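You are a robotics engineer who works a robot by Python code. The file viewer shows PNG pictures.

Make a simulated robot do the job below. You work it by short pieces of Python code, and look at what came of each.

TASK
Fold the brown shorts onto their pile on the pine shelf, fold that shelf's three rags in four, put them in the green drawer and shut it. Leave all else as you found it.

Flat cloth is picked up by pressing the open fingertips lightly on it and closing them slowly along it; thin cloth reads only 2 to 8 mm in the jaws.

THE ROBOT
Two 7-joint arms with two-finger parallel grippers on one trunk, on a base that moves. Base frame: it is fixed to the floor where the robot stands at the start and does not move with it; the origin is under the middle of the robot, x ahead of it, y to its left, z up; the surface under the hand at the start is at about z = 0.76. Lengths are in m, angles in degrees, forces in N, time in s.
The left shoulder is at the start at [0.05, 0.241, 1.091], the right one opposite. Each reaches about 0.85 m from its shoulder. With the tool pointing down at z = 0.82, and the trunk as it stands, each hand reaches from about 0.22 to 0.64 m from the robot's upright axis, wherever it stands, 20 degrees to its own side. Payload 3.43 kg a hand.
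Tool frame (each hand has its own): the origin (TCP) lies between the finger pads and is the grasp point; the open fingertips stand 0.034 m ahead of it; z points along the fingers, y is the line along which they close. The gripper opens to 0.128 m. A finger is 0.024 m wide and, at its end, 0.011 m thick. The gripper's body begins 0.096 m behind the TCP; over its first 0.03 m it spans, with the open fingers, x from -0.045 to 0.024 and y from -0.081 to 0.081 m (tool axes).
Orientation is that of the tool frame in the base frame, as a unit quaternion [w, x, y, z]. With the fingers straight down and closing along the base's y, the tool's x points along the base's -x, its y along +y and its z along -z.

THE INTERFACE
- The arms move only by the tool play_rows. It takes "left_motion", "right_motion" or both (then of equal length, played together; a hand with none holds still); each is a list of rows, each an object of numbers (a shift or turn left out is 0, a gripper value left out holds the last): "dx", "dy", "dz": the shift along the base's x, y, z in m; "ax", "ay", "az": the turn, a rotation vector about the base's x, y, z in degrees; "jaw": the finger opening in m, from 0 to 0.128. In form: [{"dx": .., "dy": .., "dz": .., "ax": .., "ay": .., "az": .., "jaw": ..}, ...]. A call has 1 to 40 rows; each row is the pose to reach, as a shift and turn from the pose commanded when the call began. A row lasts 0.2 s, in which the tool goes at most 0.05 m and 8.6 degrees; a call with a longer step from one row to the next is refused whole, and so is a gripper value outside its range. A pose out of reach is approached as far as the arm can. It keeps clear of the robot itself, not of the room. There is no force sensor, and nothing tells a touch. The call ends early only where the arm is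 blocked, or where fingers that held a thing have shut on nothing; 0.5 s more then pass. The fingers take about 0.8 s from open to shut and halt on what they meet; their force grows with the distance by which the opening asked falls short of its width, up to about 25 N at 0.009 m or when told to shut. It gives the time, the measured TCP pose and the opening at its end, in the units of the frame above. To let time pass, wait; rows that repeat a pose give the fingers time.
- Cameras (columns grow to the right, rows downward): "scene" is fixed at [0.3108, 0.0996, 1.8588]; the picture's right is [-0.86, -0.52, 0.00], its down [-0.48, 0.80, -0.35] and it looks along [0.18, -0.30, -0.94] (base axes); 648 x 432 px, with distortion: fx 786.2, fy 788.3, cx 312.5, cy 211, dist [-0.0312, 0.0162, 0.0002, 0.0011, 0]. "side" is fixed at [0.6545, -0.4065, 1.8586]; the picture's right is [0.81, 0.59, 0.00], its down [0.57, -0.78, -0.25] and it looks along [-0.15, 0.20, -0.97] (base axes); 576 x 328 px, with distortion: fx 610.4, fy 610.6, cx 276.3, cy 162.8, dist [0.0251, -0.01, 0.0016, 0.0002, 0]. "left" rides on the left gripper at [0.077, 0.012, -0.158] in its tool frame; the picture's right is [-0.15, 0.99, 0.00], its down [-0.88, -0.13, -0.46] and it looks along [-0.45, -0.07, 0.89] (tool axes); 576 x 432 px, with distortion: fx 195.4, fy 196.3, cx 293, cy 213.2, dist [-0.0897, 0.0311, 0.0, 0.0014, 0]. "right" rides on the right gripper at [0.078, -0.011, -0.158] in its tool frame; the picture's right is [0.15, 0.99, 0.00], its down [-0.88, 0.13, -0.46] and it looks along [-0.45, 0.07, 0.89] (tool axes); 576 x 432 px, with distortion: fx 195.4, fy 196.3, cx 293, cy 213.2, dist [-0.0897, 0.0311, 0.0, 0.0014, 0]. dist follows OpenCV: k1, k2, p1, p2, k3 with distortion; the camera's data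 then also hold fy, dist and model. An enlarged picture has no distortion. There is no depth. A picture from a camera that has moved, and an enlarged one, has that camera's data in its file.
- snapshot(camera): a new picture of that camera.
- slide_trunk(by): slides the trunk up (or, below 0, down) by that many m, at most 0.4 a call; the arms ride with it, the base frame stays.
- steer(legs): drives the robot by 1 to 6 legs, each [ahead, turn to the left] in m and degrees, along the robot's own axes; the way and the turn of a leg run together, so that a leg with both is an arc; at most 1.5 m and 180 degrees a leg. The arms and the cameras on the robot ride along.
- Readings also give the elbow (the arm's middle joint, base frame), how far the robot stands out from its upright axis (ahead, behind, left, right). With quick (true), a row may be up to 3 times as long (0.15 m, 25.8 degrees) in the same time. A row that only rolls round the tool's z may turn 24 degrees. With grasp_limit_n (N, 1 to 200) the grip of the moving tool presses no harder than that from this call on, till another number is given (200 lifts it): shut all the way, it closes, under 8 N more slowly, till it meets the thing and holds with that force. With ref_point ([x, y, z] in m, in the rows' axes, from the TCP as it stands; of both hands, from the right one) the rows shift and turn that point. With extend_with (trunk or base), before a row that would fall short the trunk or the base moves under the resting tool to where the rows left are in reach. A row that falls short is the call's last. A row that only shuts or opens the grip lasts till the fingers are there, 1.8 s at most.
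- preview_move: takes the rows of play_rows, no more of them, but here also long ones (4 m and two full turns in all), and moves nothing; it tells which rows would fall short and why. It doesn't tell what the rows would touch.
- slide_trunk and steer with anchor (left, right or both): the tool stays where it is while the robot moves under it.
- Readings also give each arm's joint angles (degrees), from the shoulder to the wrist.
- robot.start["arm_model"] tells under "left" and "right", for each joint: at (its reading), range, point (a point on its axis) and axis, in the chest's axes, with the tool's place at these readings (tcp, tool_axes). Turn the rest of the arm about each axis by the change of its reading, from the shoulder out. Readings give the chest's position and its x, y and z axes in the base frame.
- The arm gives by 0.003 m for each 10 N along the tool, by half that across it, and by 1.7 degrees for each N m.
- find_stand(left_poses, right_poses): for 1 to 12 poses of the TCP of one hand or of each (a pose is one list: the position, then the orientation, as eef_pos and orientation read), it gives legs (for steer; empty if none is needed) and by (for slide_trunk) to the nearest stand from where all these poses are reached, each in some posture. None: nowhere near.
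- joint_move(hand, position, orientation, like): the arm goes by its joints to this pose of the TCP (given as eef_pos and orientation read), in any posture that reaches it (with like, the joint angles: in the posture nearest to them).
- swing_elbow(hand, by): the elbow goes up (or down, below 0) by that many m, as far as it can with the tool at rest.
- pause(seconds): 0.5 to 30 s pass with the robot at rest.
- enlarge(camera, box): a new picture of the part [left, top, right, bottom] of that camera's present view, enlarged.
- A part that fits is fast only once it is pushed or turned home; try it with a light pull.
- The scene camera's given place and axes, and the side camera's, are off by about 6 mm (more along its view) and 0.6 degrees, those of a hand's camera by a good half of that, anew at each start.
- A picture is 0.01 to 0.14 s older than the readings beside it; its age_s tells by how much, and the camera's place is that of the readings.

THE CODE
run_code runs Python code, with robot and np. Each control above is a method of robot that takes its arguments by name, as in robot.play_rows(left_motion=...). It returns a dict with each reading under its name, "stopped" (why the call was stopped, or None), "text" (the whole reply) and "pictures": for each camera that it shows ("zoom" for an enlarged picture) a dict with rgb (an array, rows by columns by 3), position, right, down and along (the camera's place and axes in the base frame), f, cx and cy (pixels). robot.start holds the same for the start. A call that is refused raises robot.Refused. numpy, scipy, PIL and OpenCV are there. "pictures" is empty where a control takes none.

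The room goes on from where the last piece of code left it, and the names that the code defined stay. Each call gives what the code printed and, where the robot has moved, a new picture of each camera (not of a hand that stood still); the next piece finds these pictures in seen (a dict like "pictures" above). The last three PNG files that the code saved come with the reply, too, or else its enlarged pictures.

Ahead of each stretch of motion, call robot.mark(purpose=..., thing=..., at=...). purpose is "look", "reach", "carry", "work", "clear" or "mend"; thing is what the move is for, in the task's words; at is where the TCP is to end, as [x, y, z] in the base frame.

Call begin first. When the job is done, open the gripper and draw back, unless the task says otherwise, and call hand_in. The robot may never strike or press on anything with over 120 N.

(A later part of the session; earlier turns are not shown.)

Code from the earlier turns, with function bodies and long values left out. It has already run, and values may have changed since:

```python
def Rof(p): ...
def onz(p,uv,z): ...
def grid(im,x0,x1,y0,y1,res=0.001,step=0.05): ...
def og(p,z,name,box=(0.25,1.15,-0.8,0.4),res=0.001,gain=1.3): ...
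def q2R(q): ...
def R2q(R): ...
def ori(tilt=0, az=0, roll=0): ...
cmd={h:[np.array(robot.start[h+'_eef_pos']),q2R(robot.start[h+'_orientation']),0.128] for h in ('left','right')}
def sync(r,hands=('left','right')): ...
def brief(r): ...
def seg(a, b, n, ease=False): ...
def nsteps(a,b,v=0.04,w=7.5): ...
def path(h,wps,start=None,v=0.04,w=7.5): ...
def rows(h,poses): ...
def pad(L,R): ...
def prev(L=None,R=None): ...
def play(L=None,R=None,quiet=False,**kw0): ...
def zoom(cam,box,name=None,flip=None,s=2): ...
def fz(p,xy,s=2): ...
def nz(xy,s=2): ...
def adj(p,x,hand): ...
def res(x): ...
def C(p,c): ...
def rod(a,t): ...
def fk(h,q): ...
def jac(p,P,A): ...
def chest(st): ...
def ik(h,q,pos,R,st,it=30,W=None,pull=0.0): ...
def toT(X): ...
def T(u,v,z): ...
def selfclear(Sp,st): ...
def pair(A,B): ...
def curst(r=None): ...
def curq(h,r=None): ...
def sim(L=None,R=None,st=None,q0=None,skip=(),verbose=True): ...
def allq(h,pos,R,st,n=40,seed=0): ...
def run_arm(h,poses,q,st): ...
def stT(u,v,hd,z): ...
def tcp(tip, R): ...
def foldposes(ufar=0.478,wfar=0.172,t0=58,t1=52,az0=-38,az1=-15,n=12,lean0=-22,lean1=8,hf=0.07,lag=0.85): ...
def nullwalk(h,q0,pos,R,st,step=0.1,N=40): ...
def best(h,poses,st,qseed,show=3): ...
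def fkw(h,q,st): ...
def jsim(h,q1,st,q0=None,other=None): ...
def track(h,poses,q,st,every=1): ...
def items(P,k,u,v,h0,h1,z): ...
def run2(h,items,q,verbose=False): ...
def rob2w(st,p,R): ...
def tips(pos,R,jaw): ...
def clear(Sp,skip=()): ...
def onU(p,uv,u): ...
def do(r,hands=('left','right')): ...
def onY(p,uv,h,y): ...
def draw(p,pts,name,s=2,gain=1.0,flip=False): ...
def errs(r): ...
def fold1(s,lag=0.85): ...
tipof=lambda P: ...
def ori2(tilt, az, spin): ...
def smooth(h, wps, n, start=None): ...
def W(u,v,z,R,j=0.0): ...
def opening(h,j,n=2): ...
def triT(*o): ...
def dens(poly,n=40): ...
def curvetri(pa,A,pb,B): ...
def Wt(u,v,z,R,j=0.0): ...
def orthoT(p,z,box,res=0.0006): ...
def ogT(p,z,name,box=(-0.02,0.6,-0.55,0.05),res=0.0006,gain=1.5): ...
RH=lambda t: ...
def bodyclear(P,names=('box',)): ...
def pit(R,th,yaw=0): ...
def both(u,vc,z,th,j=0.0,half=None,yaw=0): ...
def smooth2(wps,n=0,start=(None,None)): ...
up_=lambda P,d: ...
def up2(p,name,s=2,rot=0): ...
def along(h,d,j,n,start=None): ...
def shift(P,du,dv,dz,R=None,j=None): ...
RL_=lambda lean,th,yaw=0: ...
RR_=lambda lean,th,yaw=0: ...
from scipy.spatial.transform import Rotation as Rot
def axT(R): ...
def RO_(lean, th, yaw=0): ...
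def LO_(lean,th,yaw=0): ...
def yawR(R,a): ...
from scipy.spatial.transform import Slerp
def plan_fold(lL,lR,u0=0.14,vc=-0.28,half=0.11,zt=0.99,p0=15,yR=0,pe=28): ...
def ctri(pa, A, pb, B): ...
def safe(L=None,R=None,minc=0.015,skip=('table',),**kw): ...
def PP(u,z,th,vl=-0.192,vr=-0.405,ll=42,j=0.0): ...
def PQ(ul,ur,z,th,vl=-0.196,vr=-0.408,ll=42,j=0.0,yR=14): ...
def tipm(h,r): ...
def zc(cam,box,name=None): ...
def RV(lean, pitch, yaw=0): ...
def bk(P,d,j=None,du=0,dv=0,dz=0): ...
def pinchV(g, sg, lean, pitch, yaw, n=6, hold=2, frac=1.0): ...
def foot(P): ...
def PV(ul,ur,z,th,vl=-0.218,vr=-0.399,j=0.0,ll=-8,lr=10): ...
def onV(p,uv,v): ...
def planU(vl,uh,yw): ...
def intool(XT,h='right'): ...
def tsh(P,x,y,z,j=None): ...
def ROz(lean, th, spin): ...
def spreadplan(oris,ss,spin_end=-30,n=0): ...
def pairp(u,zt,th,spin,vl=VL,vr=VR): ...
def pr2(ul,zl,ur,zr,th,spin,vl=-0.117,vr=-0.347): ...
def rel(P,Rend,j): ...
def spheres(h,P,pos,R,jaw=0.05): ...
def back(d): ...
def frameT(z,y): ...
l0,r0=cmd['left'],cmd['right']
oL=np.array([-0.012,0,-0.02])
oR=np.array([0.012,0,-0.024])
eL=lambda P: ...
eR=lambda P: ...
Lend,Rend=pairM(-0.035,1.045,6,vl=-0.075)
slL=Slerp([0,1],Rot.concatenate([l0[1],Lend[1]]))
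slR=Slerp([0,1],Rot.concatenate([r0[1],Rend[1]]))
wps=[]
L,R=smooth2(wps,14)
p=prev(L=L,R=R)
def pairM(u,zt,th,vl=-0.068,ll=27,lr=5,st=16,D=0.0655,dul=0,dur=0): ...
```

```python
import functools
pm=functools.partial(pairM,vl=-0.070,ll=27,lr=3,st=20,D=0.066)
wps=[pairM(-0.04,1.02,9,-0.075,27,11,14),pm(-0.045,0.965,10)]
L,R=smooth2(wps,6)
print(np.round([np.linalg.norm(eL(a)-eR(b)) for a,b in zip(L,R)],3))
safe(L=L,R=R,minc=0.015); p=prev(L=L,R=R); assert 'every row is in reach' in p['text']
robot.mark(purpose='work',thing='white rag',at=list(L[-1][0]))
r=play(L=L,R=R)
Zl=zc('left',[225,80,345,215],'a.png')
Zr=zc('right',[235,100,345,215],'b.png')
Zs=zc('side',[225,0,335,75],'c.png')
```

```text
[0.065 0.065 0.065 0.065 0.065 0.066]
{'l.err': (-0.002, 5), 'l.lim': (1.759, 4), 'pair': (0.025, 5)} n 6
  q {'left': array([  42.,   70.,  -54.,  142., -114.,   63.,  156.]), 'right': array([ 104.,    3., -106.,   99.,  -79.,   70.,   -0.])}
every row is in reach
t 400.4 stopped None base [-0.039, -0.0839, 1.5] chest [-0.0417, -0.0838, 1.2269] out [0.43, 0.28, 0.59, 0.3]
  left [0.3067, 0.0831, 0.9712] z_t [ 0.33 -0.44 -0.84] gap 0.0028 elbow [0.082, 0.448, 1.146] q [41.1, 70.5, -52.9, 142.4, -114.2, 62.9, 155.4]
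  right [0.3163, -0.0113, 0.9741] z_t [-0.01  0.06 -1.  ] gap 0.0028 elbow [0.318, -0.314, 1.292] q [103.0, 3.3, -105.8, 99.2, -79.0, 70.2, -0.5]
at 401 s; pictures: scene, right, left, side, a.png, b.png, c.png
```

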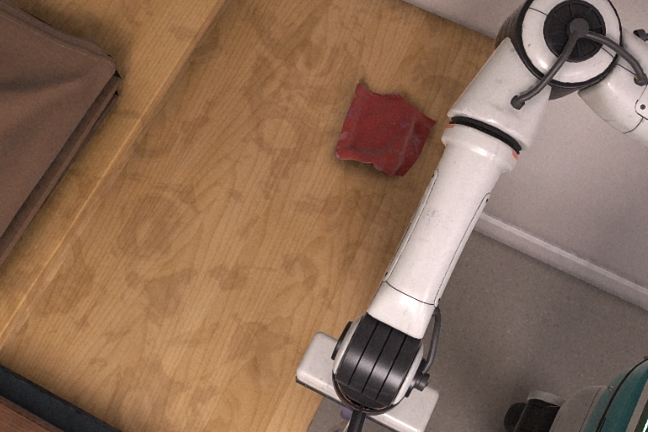

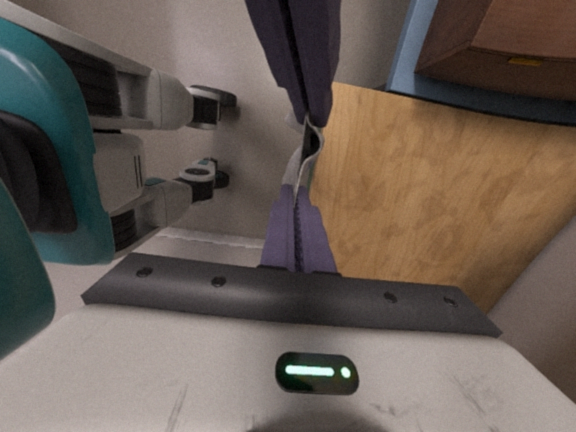

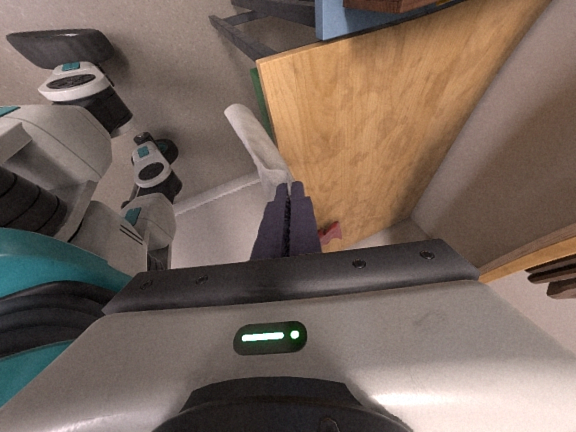

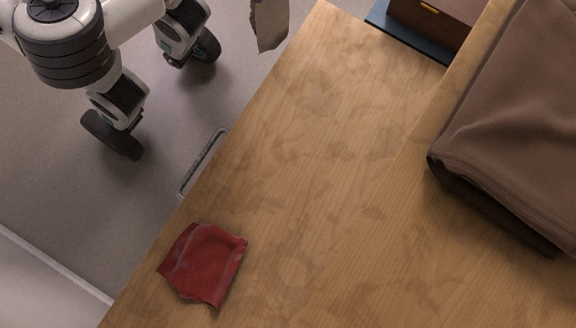

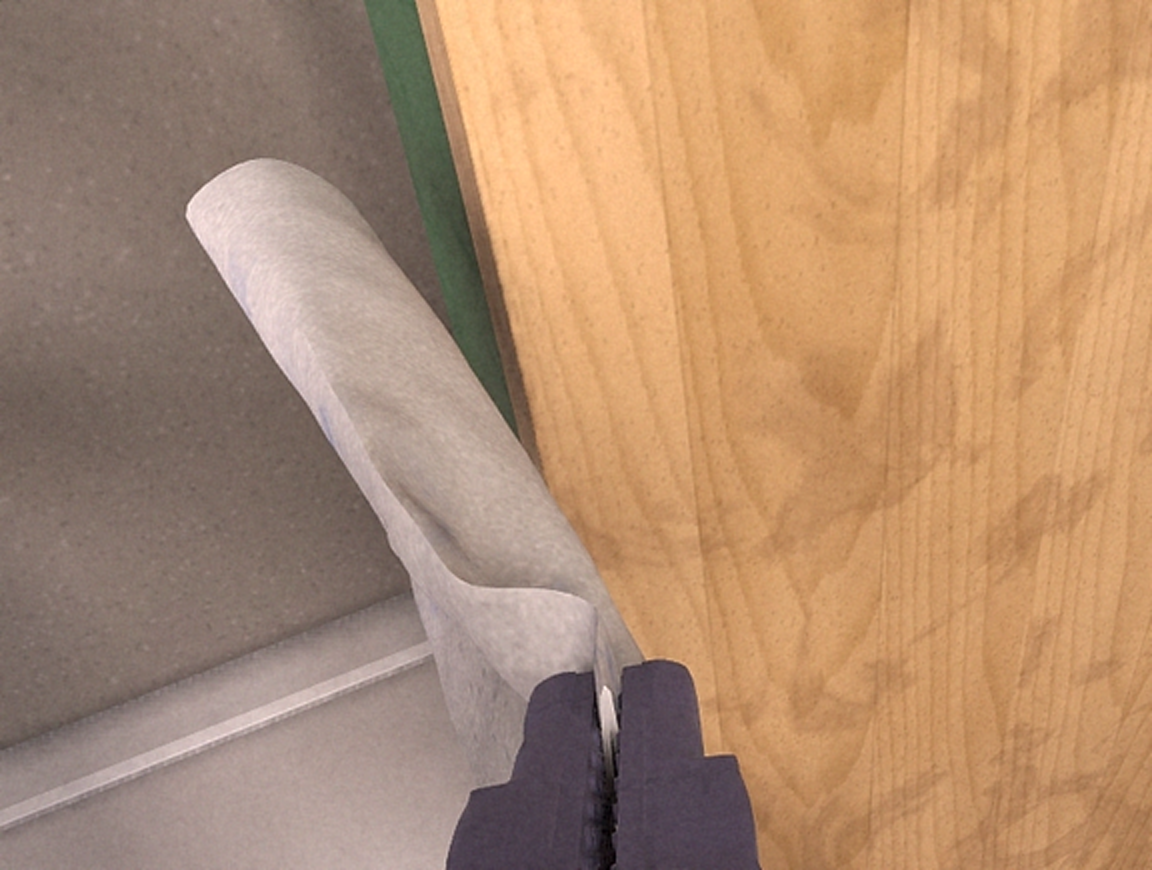

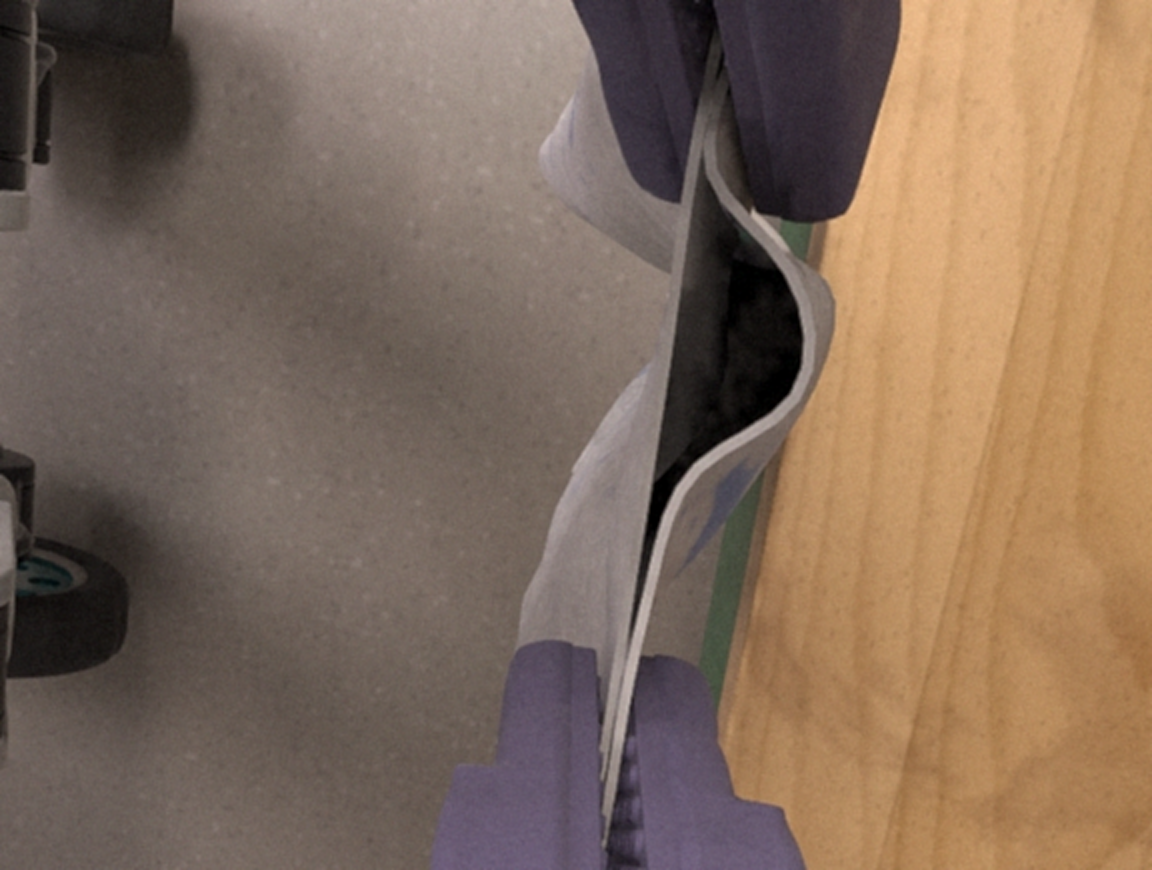

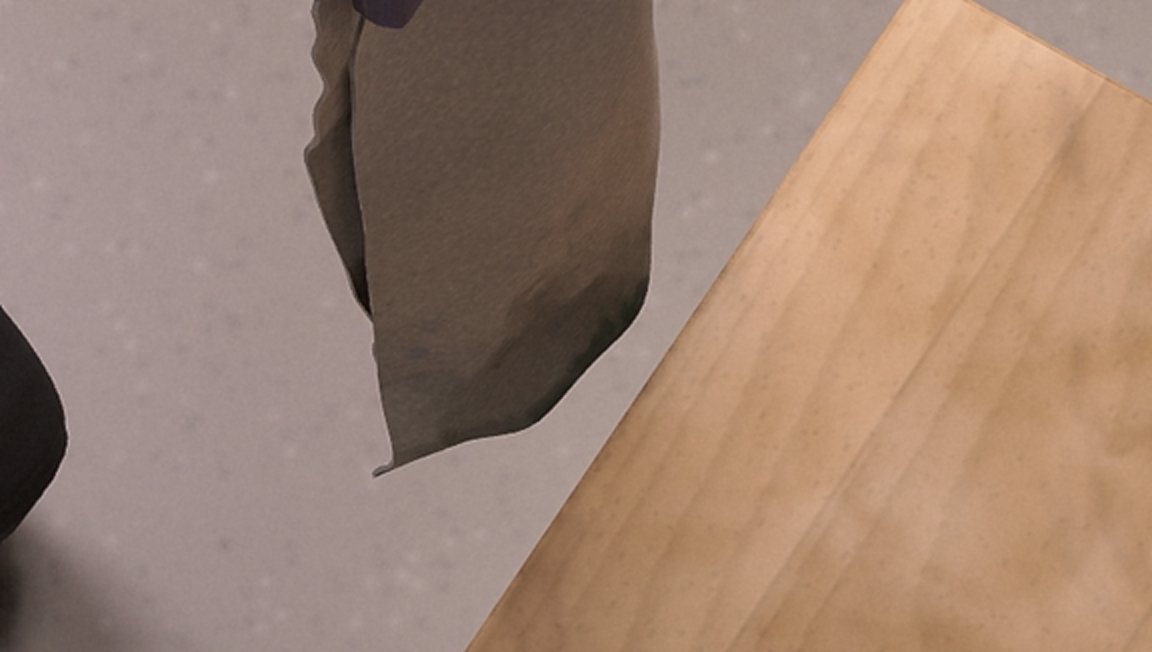

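```python
pm=functools.partial(pairM,vl=-0.066,ll=27,lr=3,st=20,D=0.0655)
wps=[pm(0.0,0.96,10),pm(0.058,0.94,11),pm(0.11,0.906,13),pm(0.145,0.872,15)]
L,R=smooth2(wps,12)
safe(L=L,R=R,minc=0.015); p=prev(L=L,R=R); assert 'every row is in reach' in p['text']
r=play(L=L,R=R)
Zl=zc('left',[150,60,370,240],'a.png')
Zr=zc('right',[120,60,340,260],'b.png')
Zs=zc('side',[255,0,405,110],'c.png')
```

```text
{'l.lim': (5.072, 0), 'l.box': (0.04, 11), 'pair': (0.024, 1)} n 12
  q {'left': array([  45.,   48.,  -58.,   98., -114.,   54.,  127.]), 'right': array([  86.,  -11., -110.,   46.,  -81.,   68.,  -36.])}
every row is in reach
t 404.1 stopped None base [-0.039, -0.0839, 1.5] chest [-0.0418, -0.0836, 1.2256] out [0.61, 0.28, 0.53, 0.3]
  left [0.4955, 0.1016, 0.8778] z_t [ 0.41 -0.43 -0.81] gap 0.0028 elbow [0.158, 0.383, 1.078] q [44.9, 48.2, -57.8, 98.3, -114.1, 53.8, 126.9]
  right [0.5037, 0.0078, 0.8807] z_t [ 0.07  0.06 -1.  ] gap 0.0028 elbow [0.311, -0.237, 1.197] q [85.9, -11.3, -110.3, 44.8, -80.5, 68.3, -37.3]
at 406 s; pictures: scene, right, left, side, a.png, b.png, c.png
```

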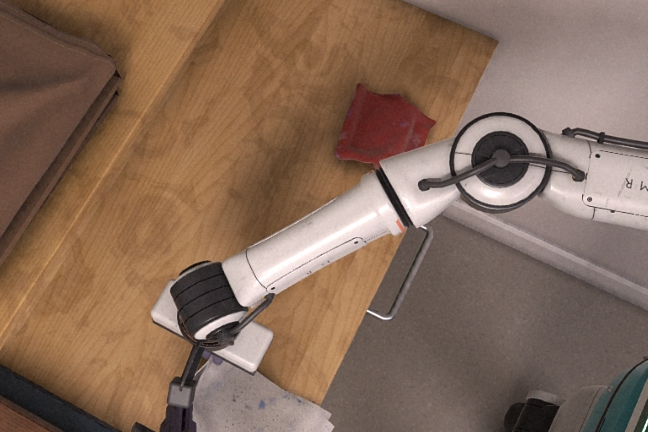

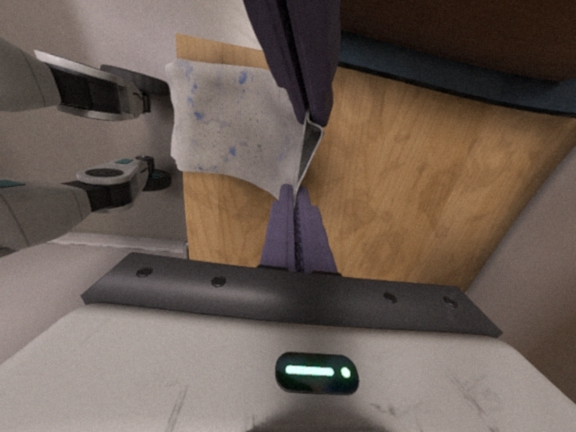

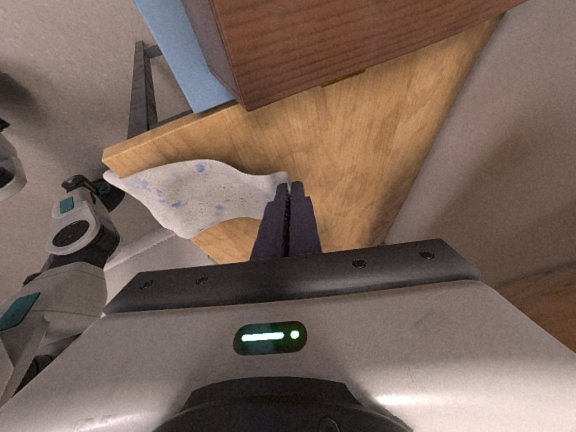

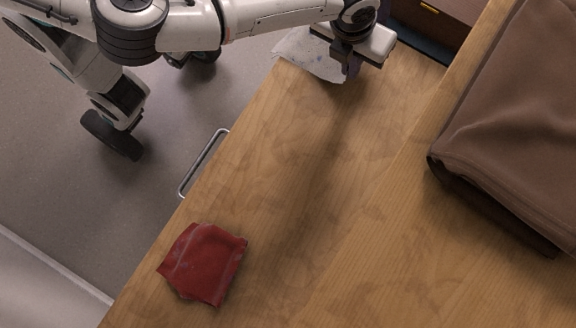

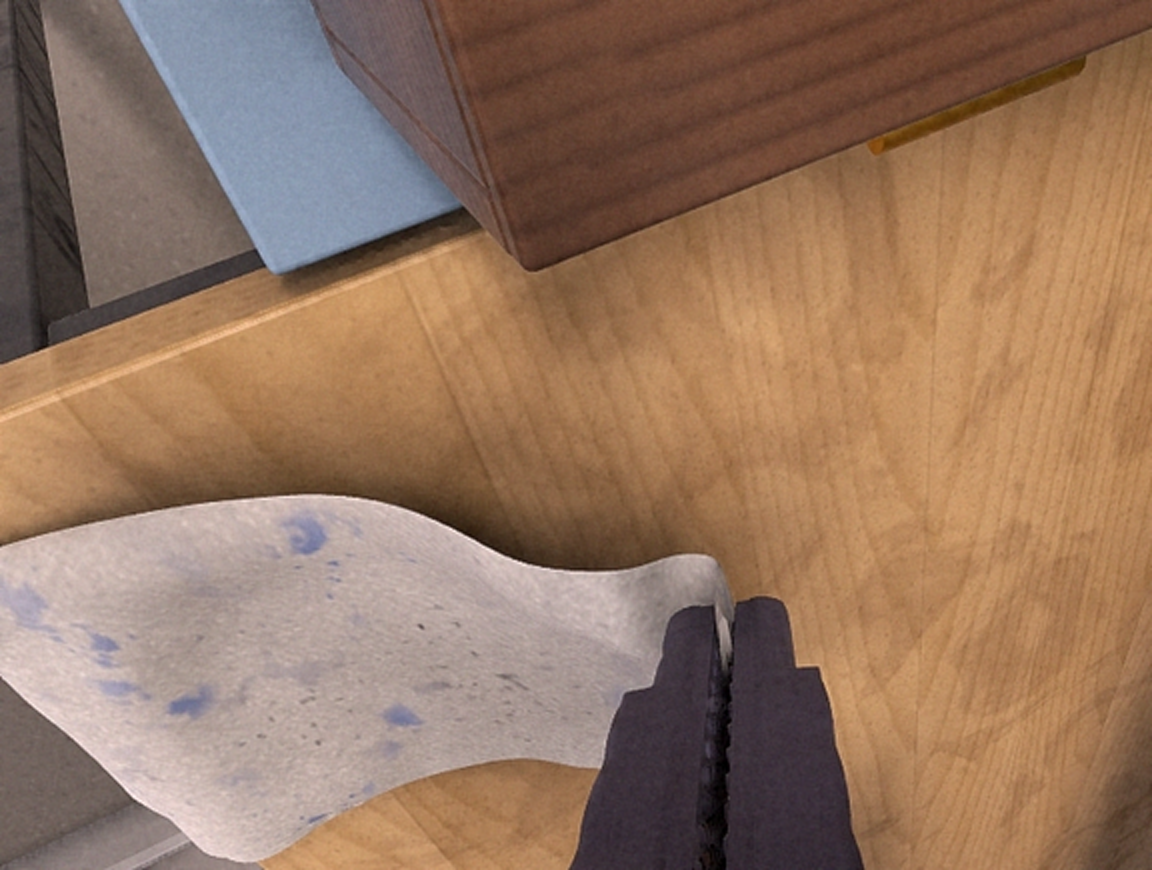

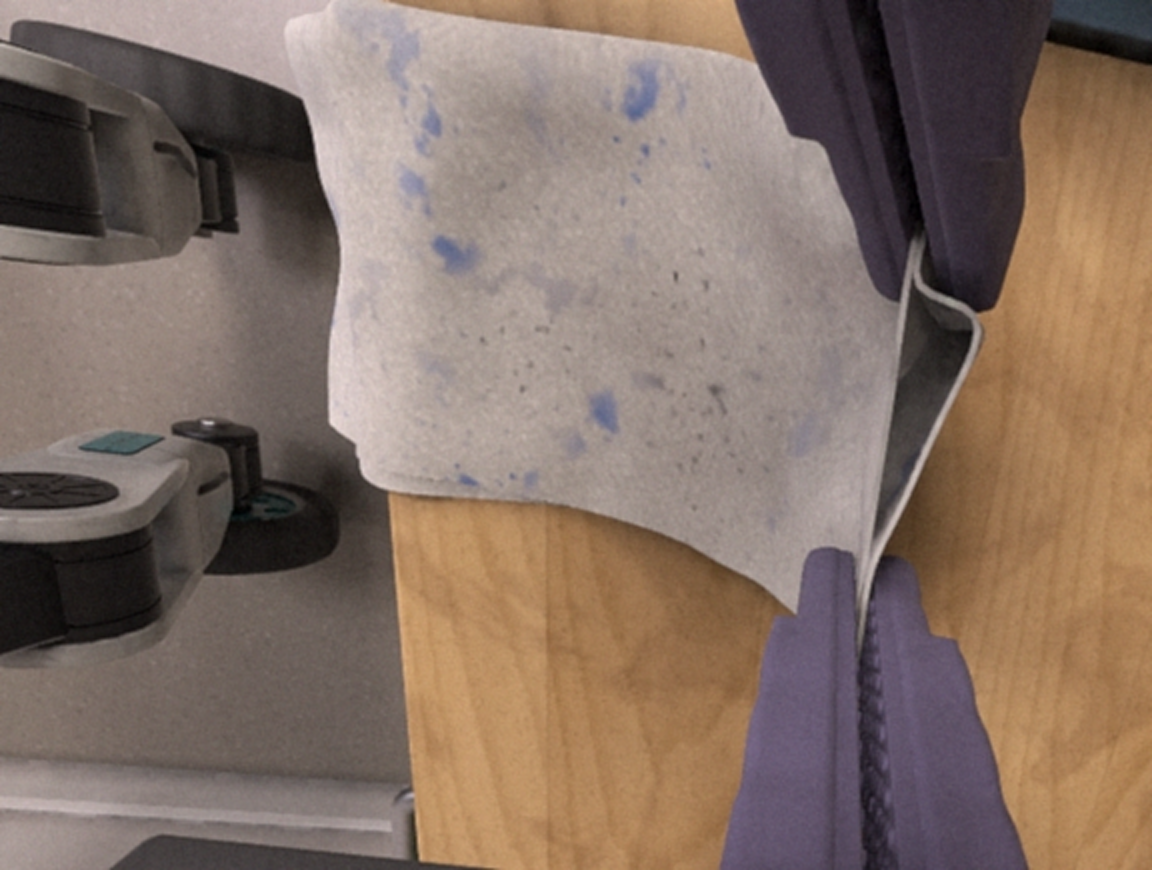

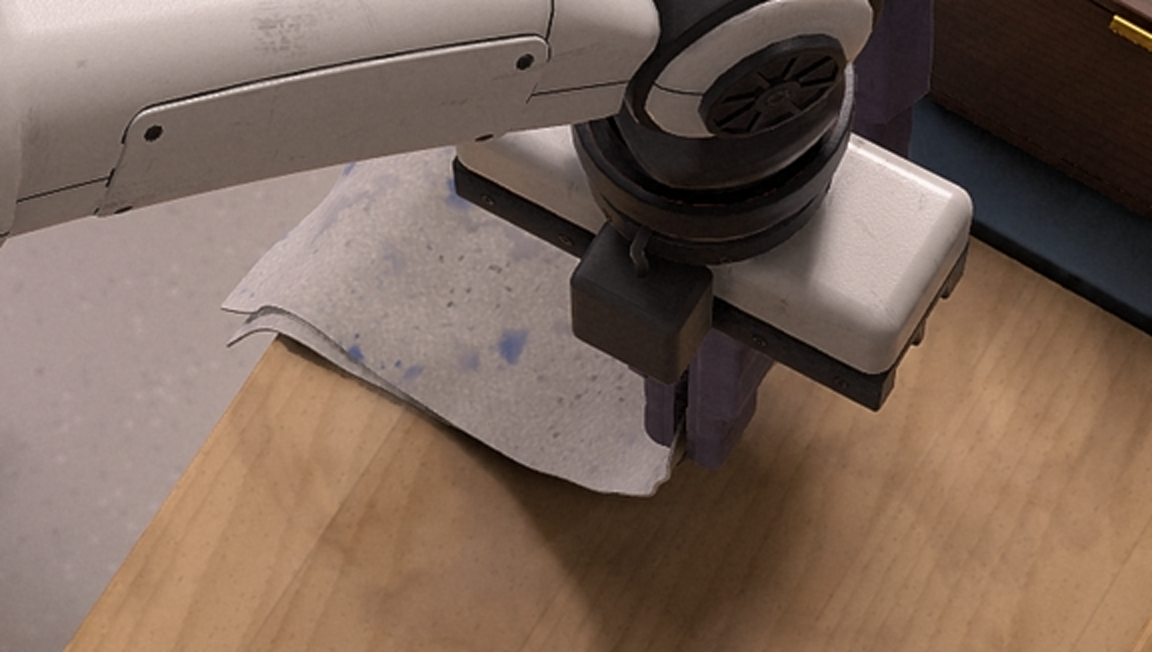

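```python
print(triT((Zs,nz((221,308))),(Zr,nz((329,425)))), triT((Zs,nz((227,346))),(Zr,nz((358,445)))))
Zl=zc('left',[85,140,205,250],'a.png')
Zc=zc('scene',[270,375,350,432],'b.png')
for p in [(390,495),(410,790)]: print(toT(onz(Zr,nz(p),0.76)).round(4))
for p in [(400,494),(560,505),(400,3),(700,48)]: print(toT(onz(Zr,nz(p),0.766)).round(4))
```

```text
(array([-0.032 , -0.1359,  0.7251]), array([0.0024, 0.0024])) (array([-0.0255, -0.1436,  0.7175]), array([0.0031, 0.0031]))
[-0.0008 -0.1488  0.76  ]
[-0.003 -0.266  0.76 ]
[ 0.0049 -0.1465  0.766 ]
[ 0.0554 -0.1437  0.766 ]
[ 0.0151 -0.0147  0.766 ]
[ 0.0929 -0.0112  0.766 ]
at 406 s; pictures: a.png, b.png
```

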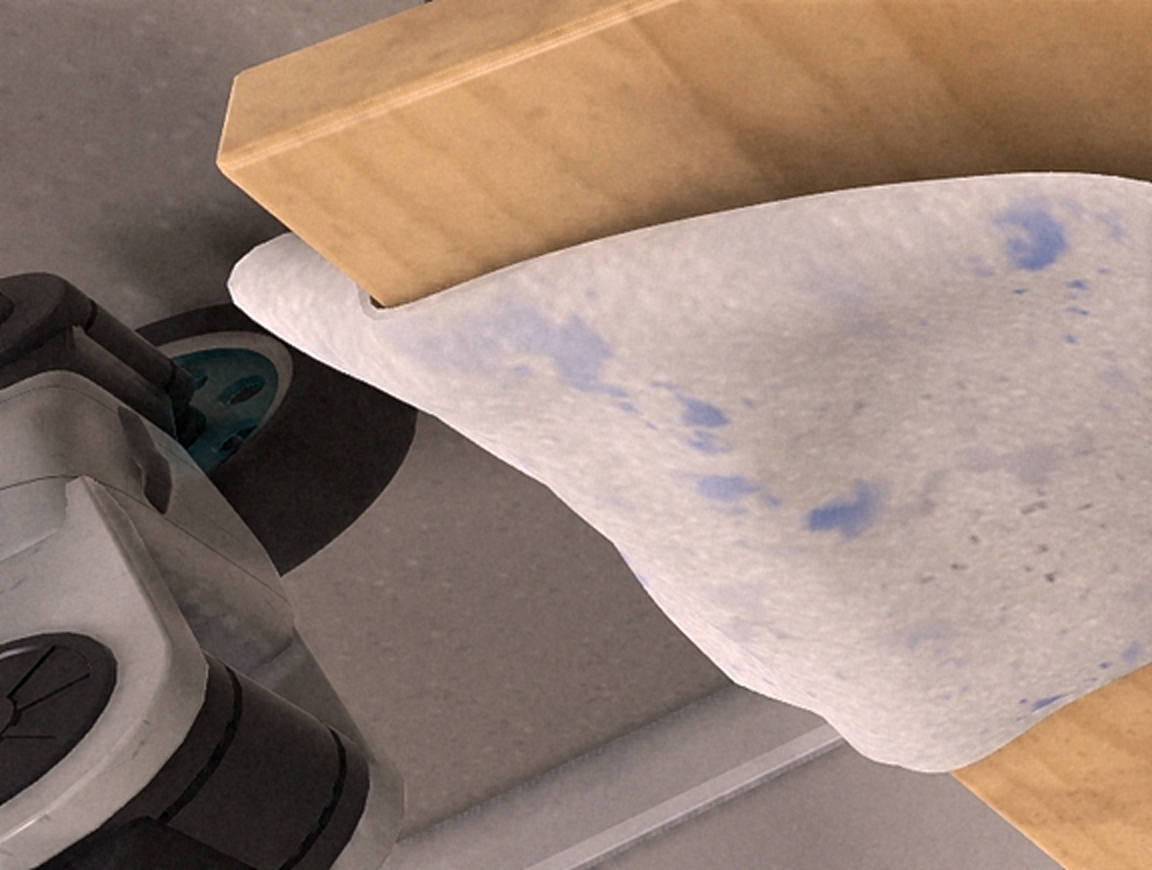

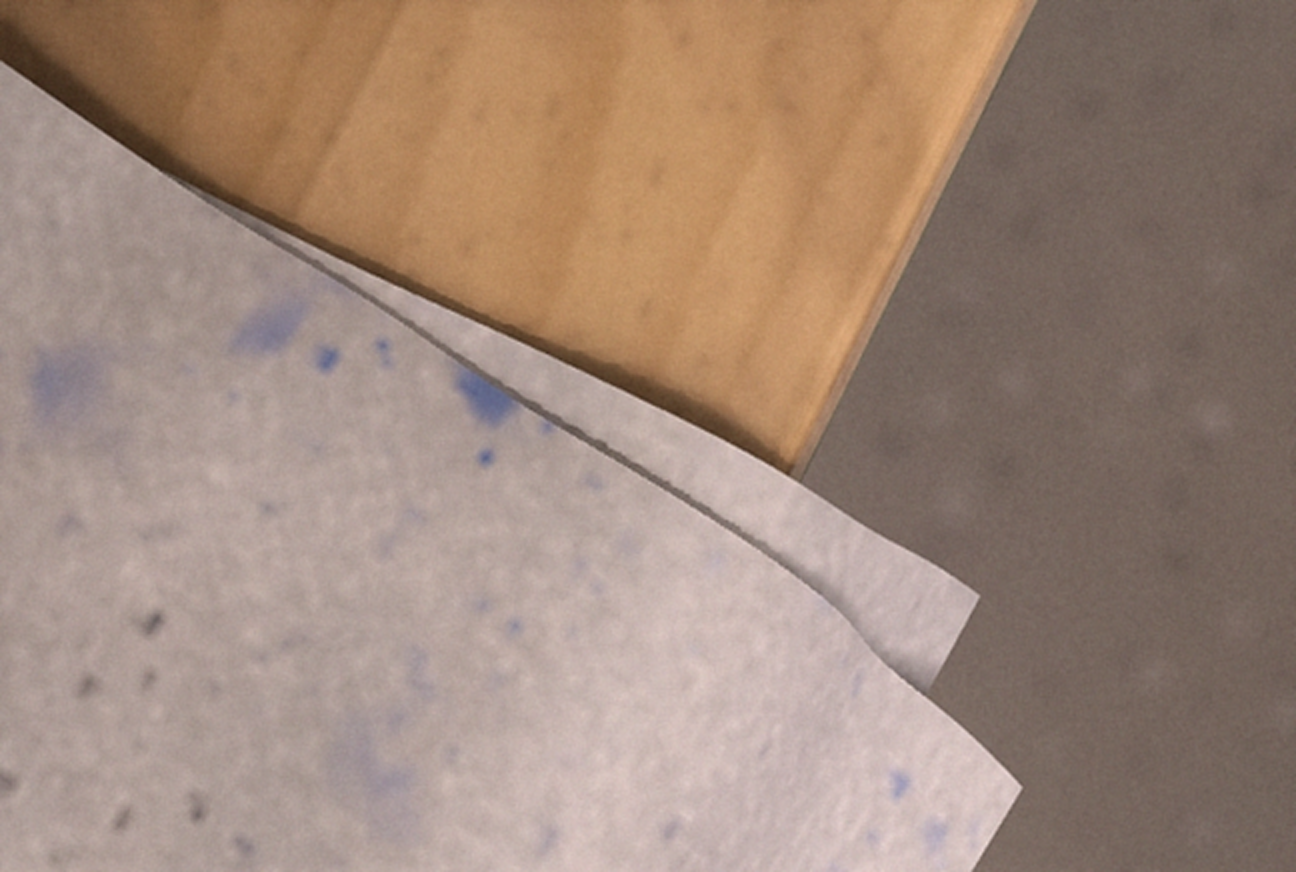

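```python
wps=[pm(0.178,0.874,19,vl=-0.074)]
L,R=smooth2(wps,4)
safe(L=L,R=R,minc=0.015); p=prev(L=L,R=R); assert 'every row is in reach' in p['text']
r=play(L=L,R=R)
Zr=zc('right',[120,40,340,240],'a.png')
Zc=zc('scene',[250,360,350,432],'b.png')
Zs=zc('side',[255,0,405,110],'c.png')
```

```text
{'l.box': (0.041, 0), 'pair': (0.024, 0)} n 4
  q {'left': array([  47.,   44.,  -58.,   93., -117.,   51.,  125.]), 'right': array([  85.,  -12., -111.,   40.,  -82.,   66.,  -40.])}
every row is in reach
t 406.7 stopped None base [-0.039, -0.0839, 1.5] chest [-0.0417, -0.0837, 1.2256] out [0.63, 0.28, 0.52, 0.3]
  left [0.5285, 0.0956, 0.8798] z_t [ 0.46 -0.42 -0.78] gap 0.0028 elbow [0.173, 0.368, 1.072] q [46.3, 44.3, -57.7, 92.9, -116.3, 51.5, 124.0]
  right [0.5371, 0.0011, 0.883] z_t [ 0.15  0.07 -0.99] gap 0.0028 elbow [0.31, -0.233, 1.194] q [85.3, -12.0, -110.6, 39.8, -82.2, 65.7, -40.7]
at 407 s; pictures: scene, right, left, side, a.png, b.png, c.png
```

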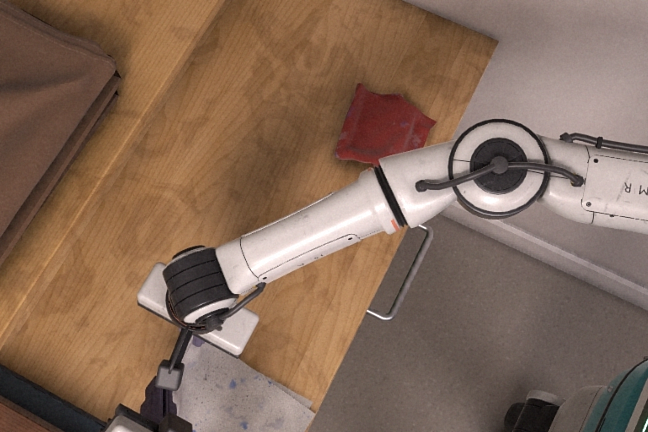

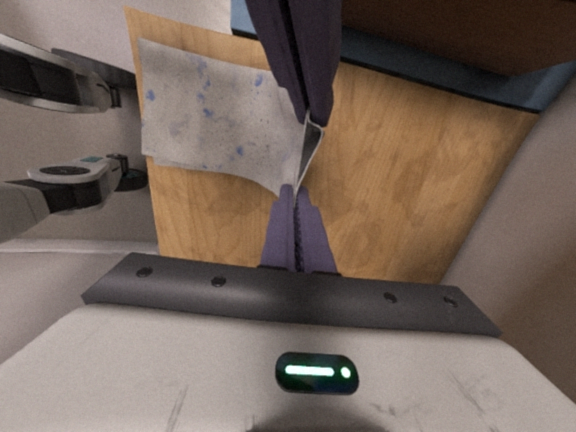

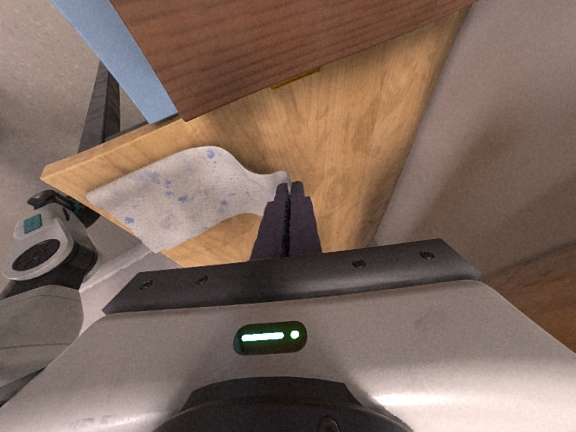

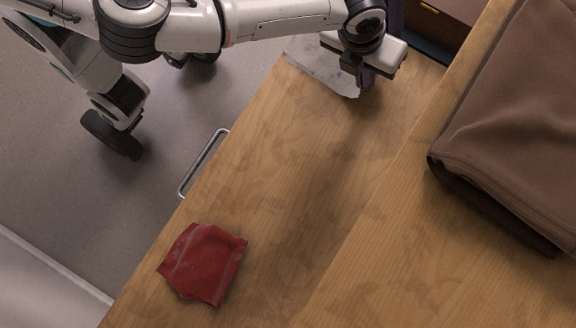

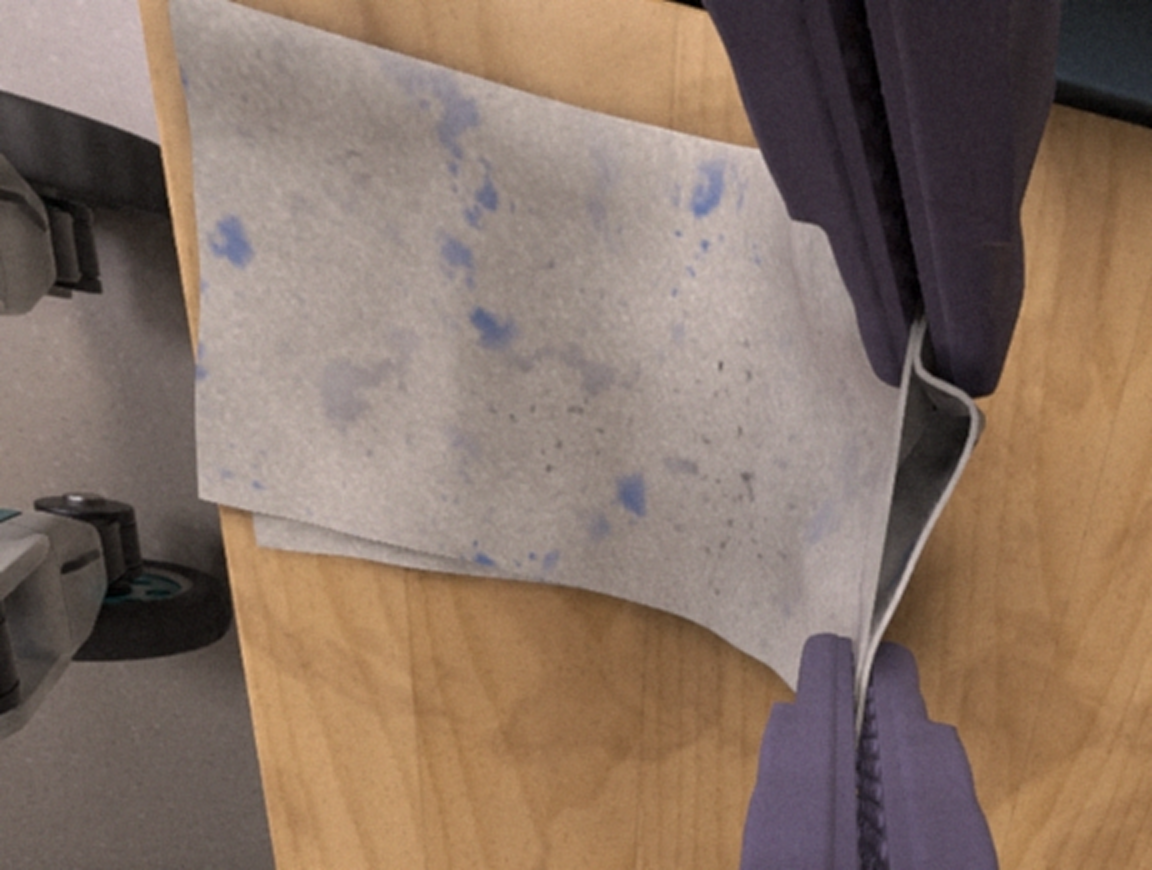

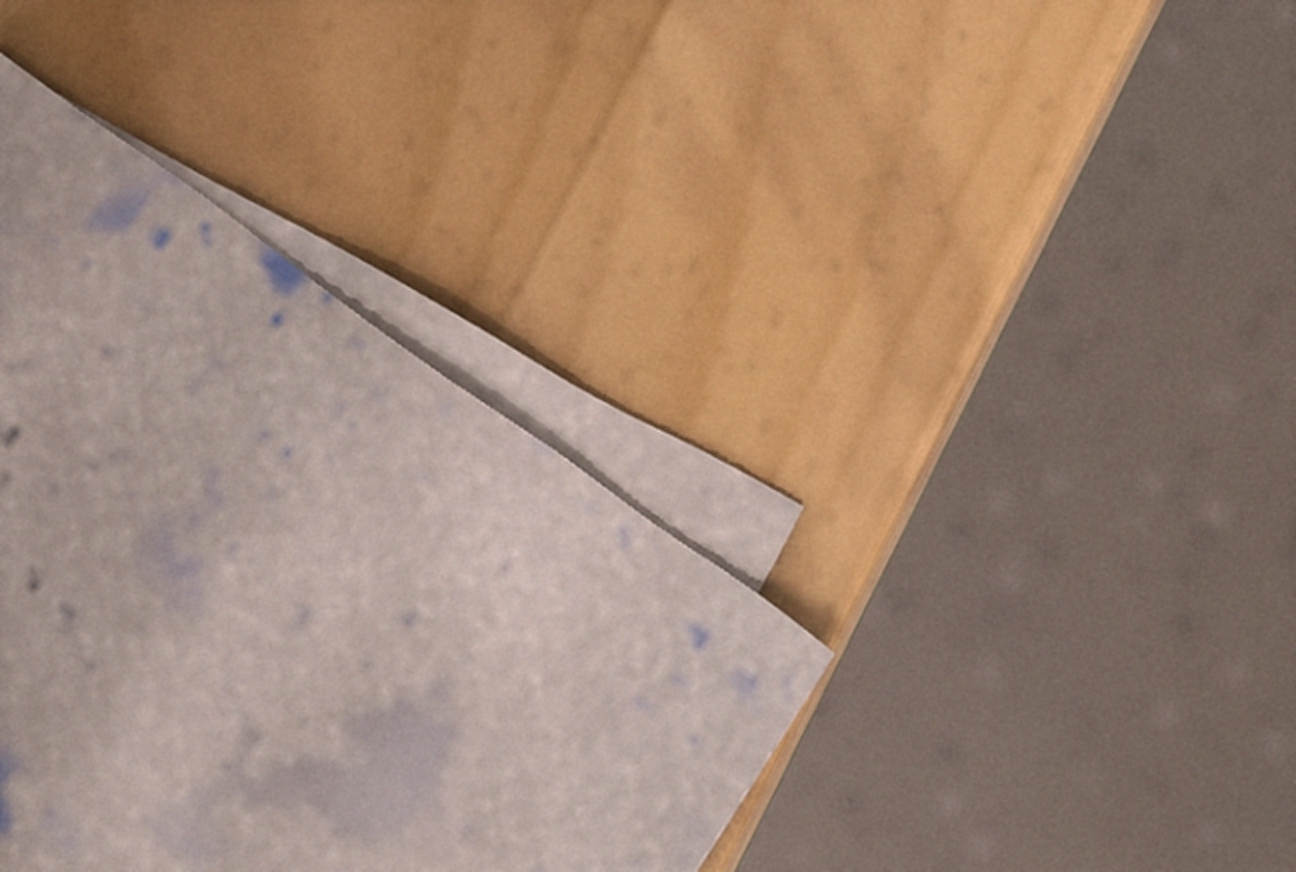

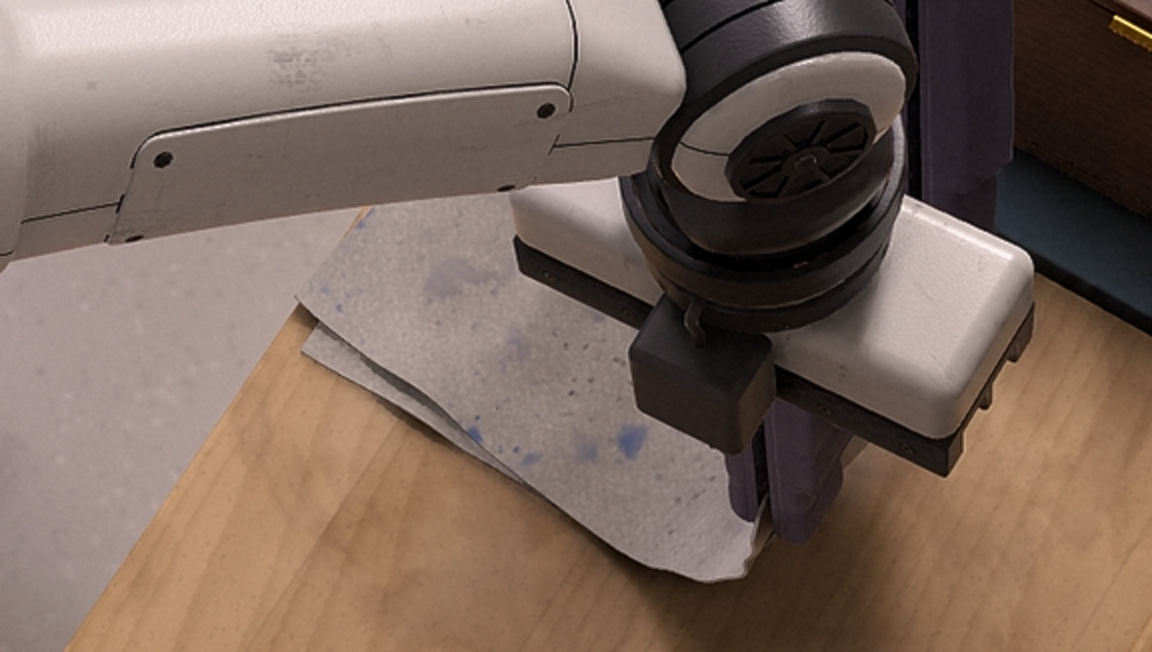

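```python
for p,z in [((199,497),0.765),((257,546),0.761),((168,0),0.768),((190,150),0.766),((230,3),0.768),((750,148),0.768)]: print(p,toT(onz(Zr,nz(p),z)).round(4))
wps=[pm(0.135,0.874,22,vl=-0.066),pm(0.085,0.858,26,vl=-0.06),pm(0.047,0.828,31,vl=-0.056),pm(0.026,0.797,35,vl=-0.054)]
L,R=smooth2(wps,10)
print(toT(tipof(L[-1])),toT(tipof(R[-1])))
safe(L=L,R=R,minc=0.015); p=prev(L=L,R=R)
```

```text
(199, 497) [-0.0043 -0.1335  0.765 ]
(257, 546) [ 0.0073 -0.1472  0.761 ]
(168, 0) [ 0.0089 -0.0167  0.768 ]
(190, 150) [ 0.0078 -0.0462  0.766 ]
(230, 3) [ 0.0222 -0.0146  0.768 ]
(750, 148) [ 0.1477 -0.0203  0.768 ]
[ 0.0425 -0.0504  0.7805] [ 0.0364 -0.1282  0.7747]
{'l.lim': (5.723, 8), 'l.box': (0.041, 1), 'pair': (0.024, 0)} n 10
  q {'left': array([  -9.,   47.,  -30.,  117., -157.,   32.,  128.]), 'right': array([  89.,  -11., -129.,   89., -122.,   56.,   26.])}
every row is in reach
at 407 s; pictures: scene, side
```

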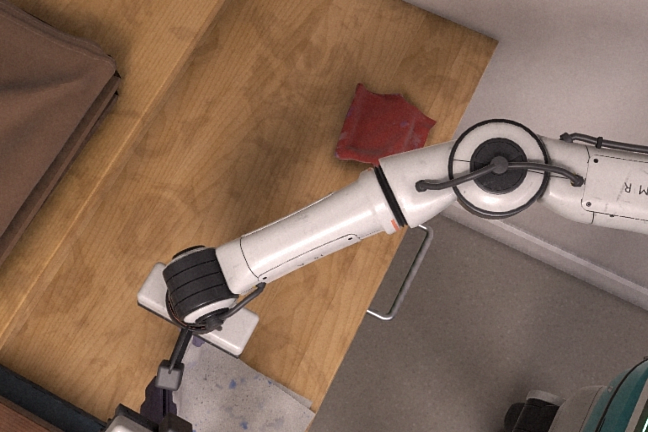

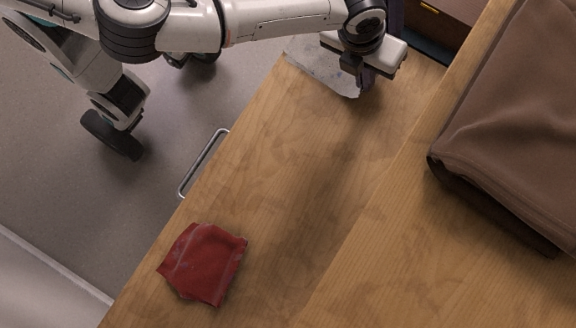

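```python
wps=[pm(0.135,0.874,22,vl=-0.066),pm(0.083,0.858,26,vl=-0.06),pm(0.044,0.828,30,vl=-0.056),pm(0.022,0.798,34,vl=-0.054)]
L,R=smooth2(wps,10)
safe(L=L,R=R,minc=0.015)
robot.mark(purpose='work',thing='white rag',at=list(L[-1][0]))
r=play(L=L,R=R)
Zr=zc('right',[200,40,440,240],'a.png')
Zc=zc('scene',[190,330,350,432],'b.png')
Zs=zc('side',[255,0,405,110],'c.png')
```

```text
{'l.lim': (6.946, 8), 'l.box': (0.041, 1), 'pair': (0.024, 0)} n 10
  q {'left': array([  -9.,   47.,  -30.,  118., -156.,   34.,  127.]), 'right': array([  89.,  -11., -129.,   90., -120.,   56.,   26.])}
t 409.4 stopped None base [-0.039, -0.0839, 1.5] chest [-0.0417, -0.0837, 1.2268] out [0.45, 0.28, 0.56, 0.3]
  left [0.3697, 0.1042, 0.8034] z_t [ 0.65 -0.41 -0.64] gap 0.0028 elbow [0.003, 0.399, 1.03] q [-2.4, 53.1, -39.8, 117.8, -163.1, 30.4, 141.2]
  right [0.3775, 0.01, 0.8068] z_t [ 0.4   0.09 -0.91] gap 0.0028 elbow [0.316, -0.256, 1.192] q [85.7, -8.0, -124.8, 89.6, -123.2, 59.1, 22.3]
at 409 s; pictures: scene, right, left, side, a.png, b.png, c.png
```

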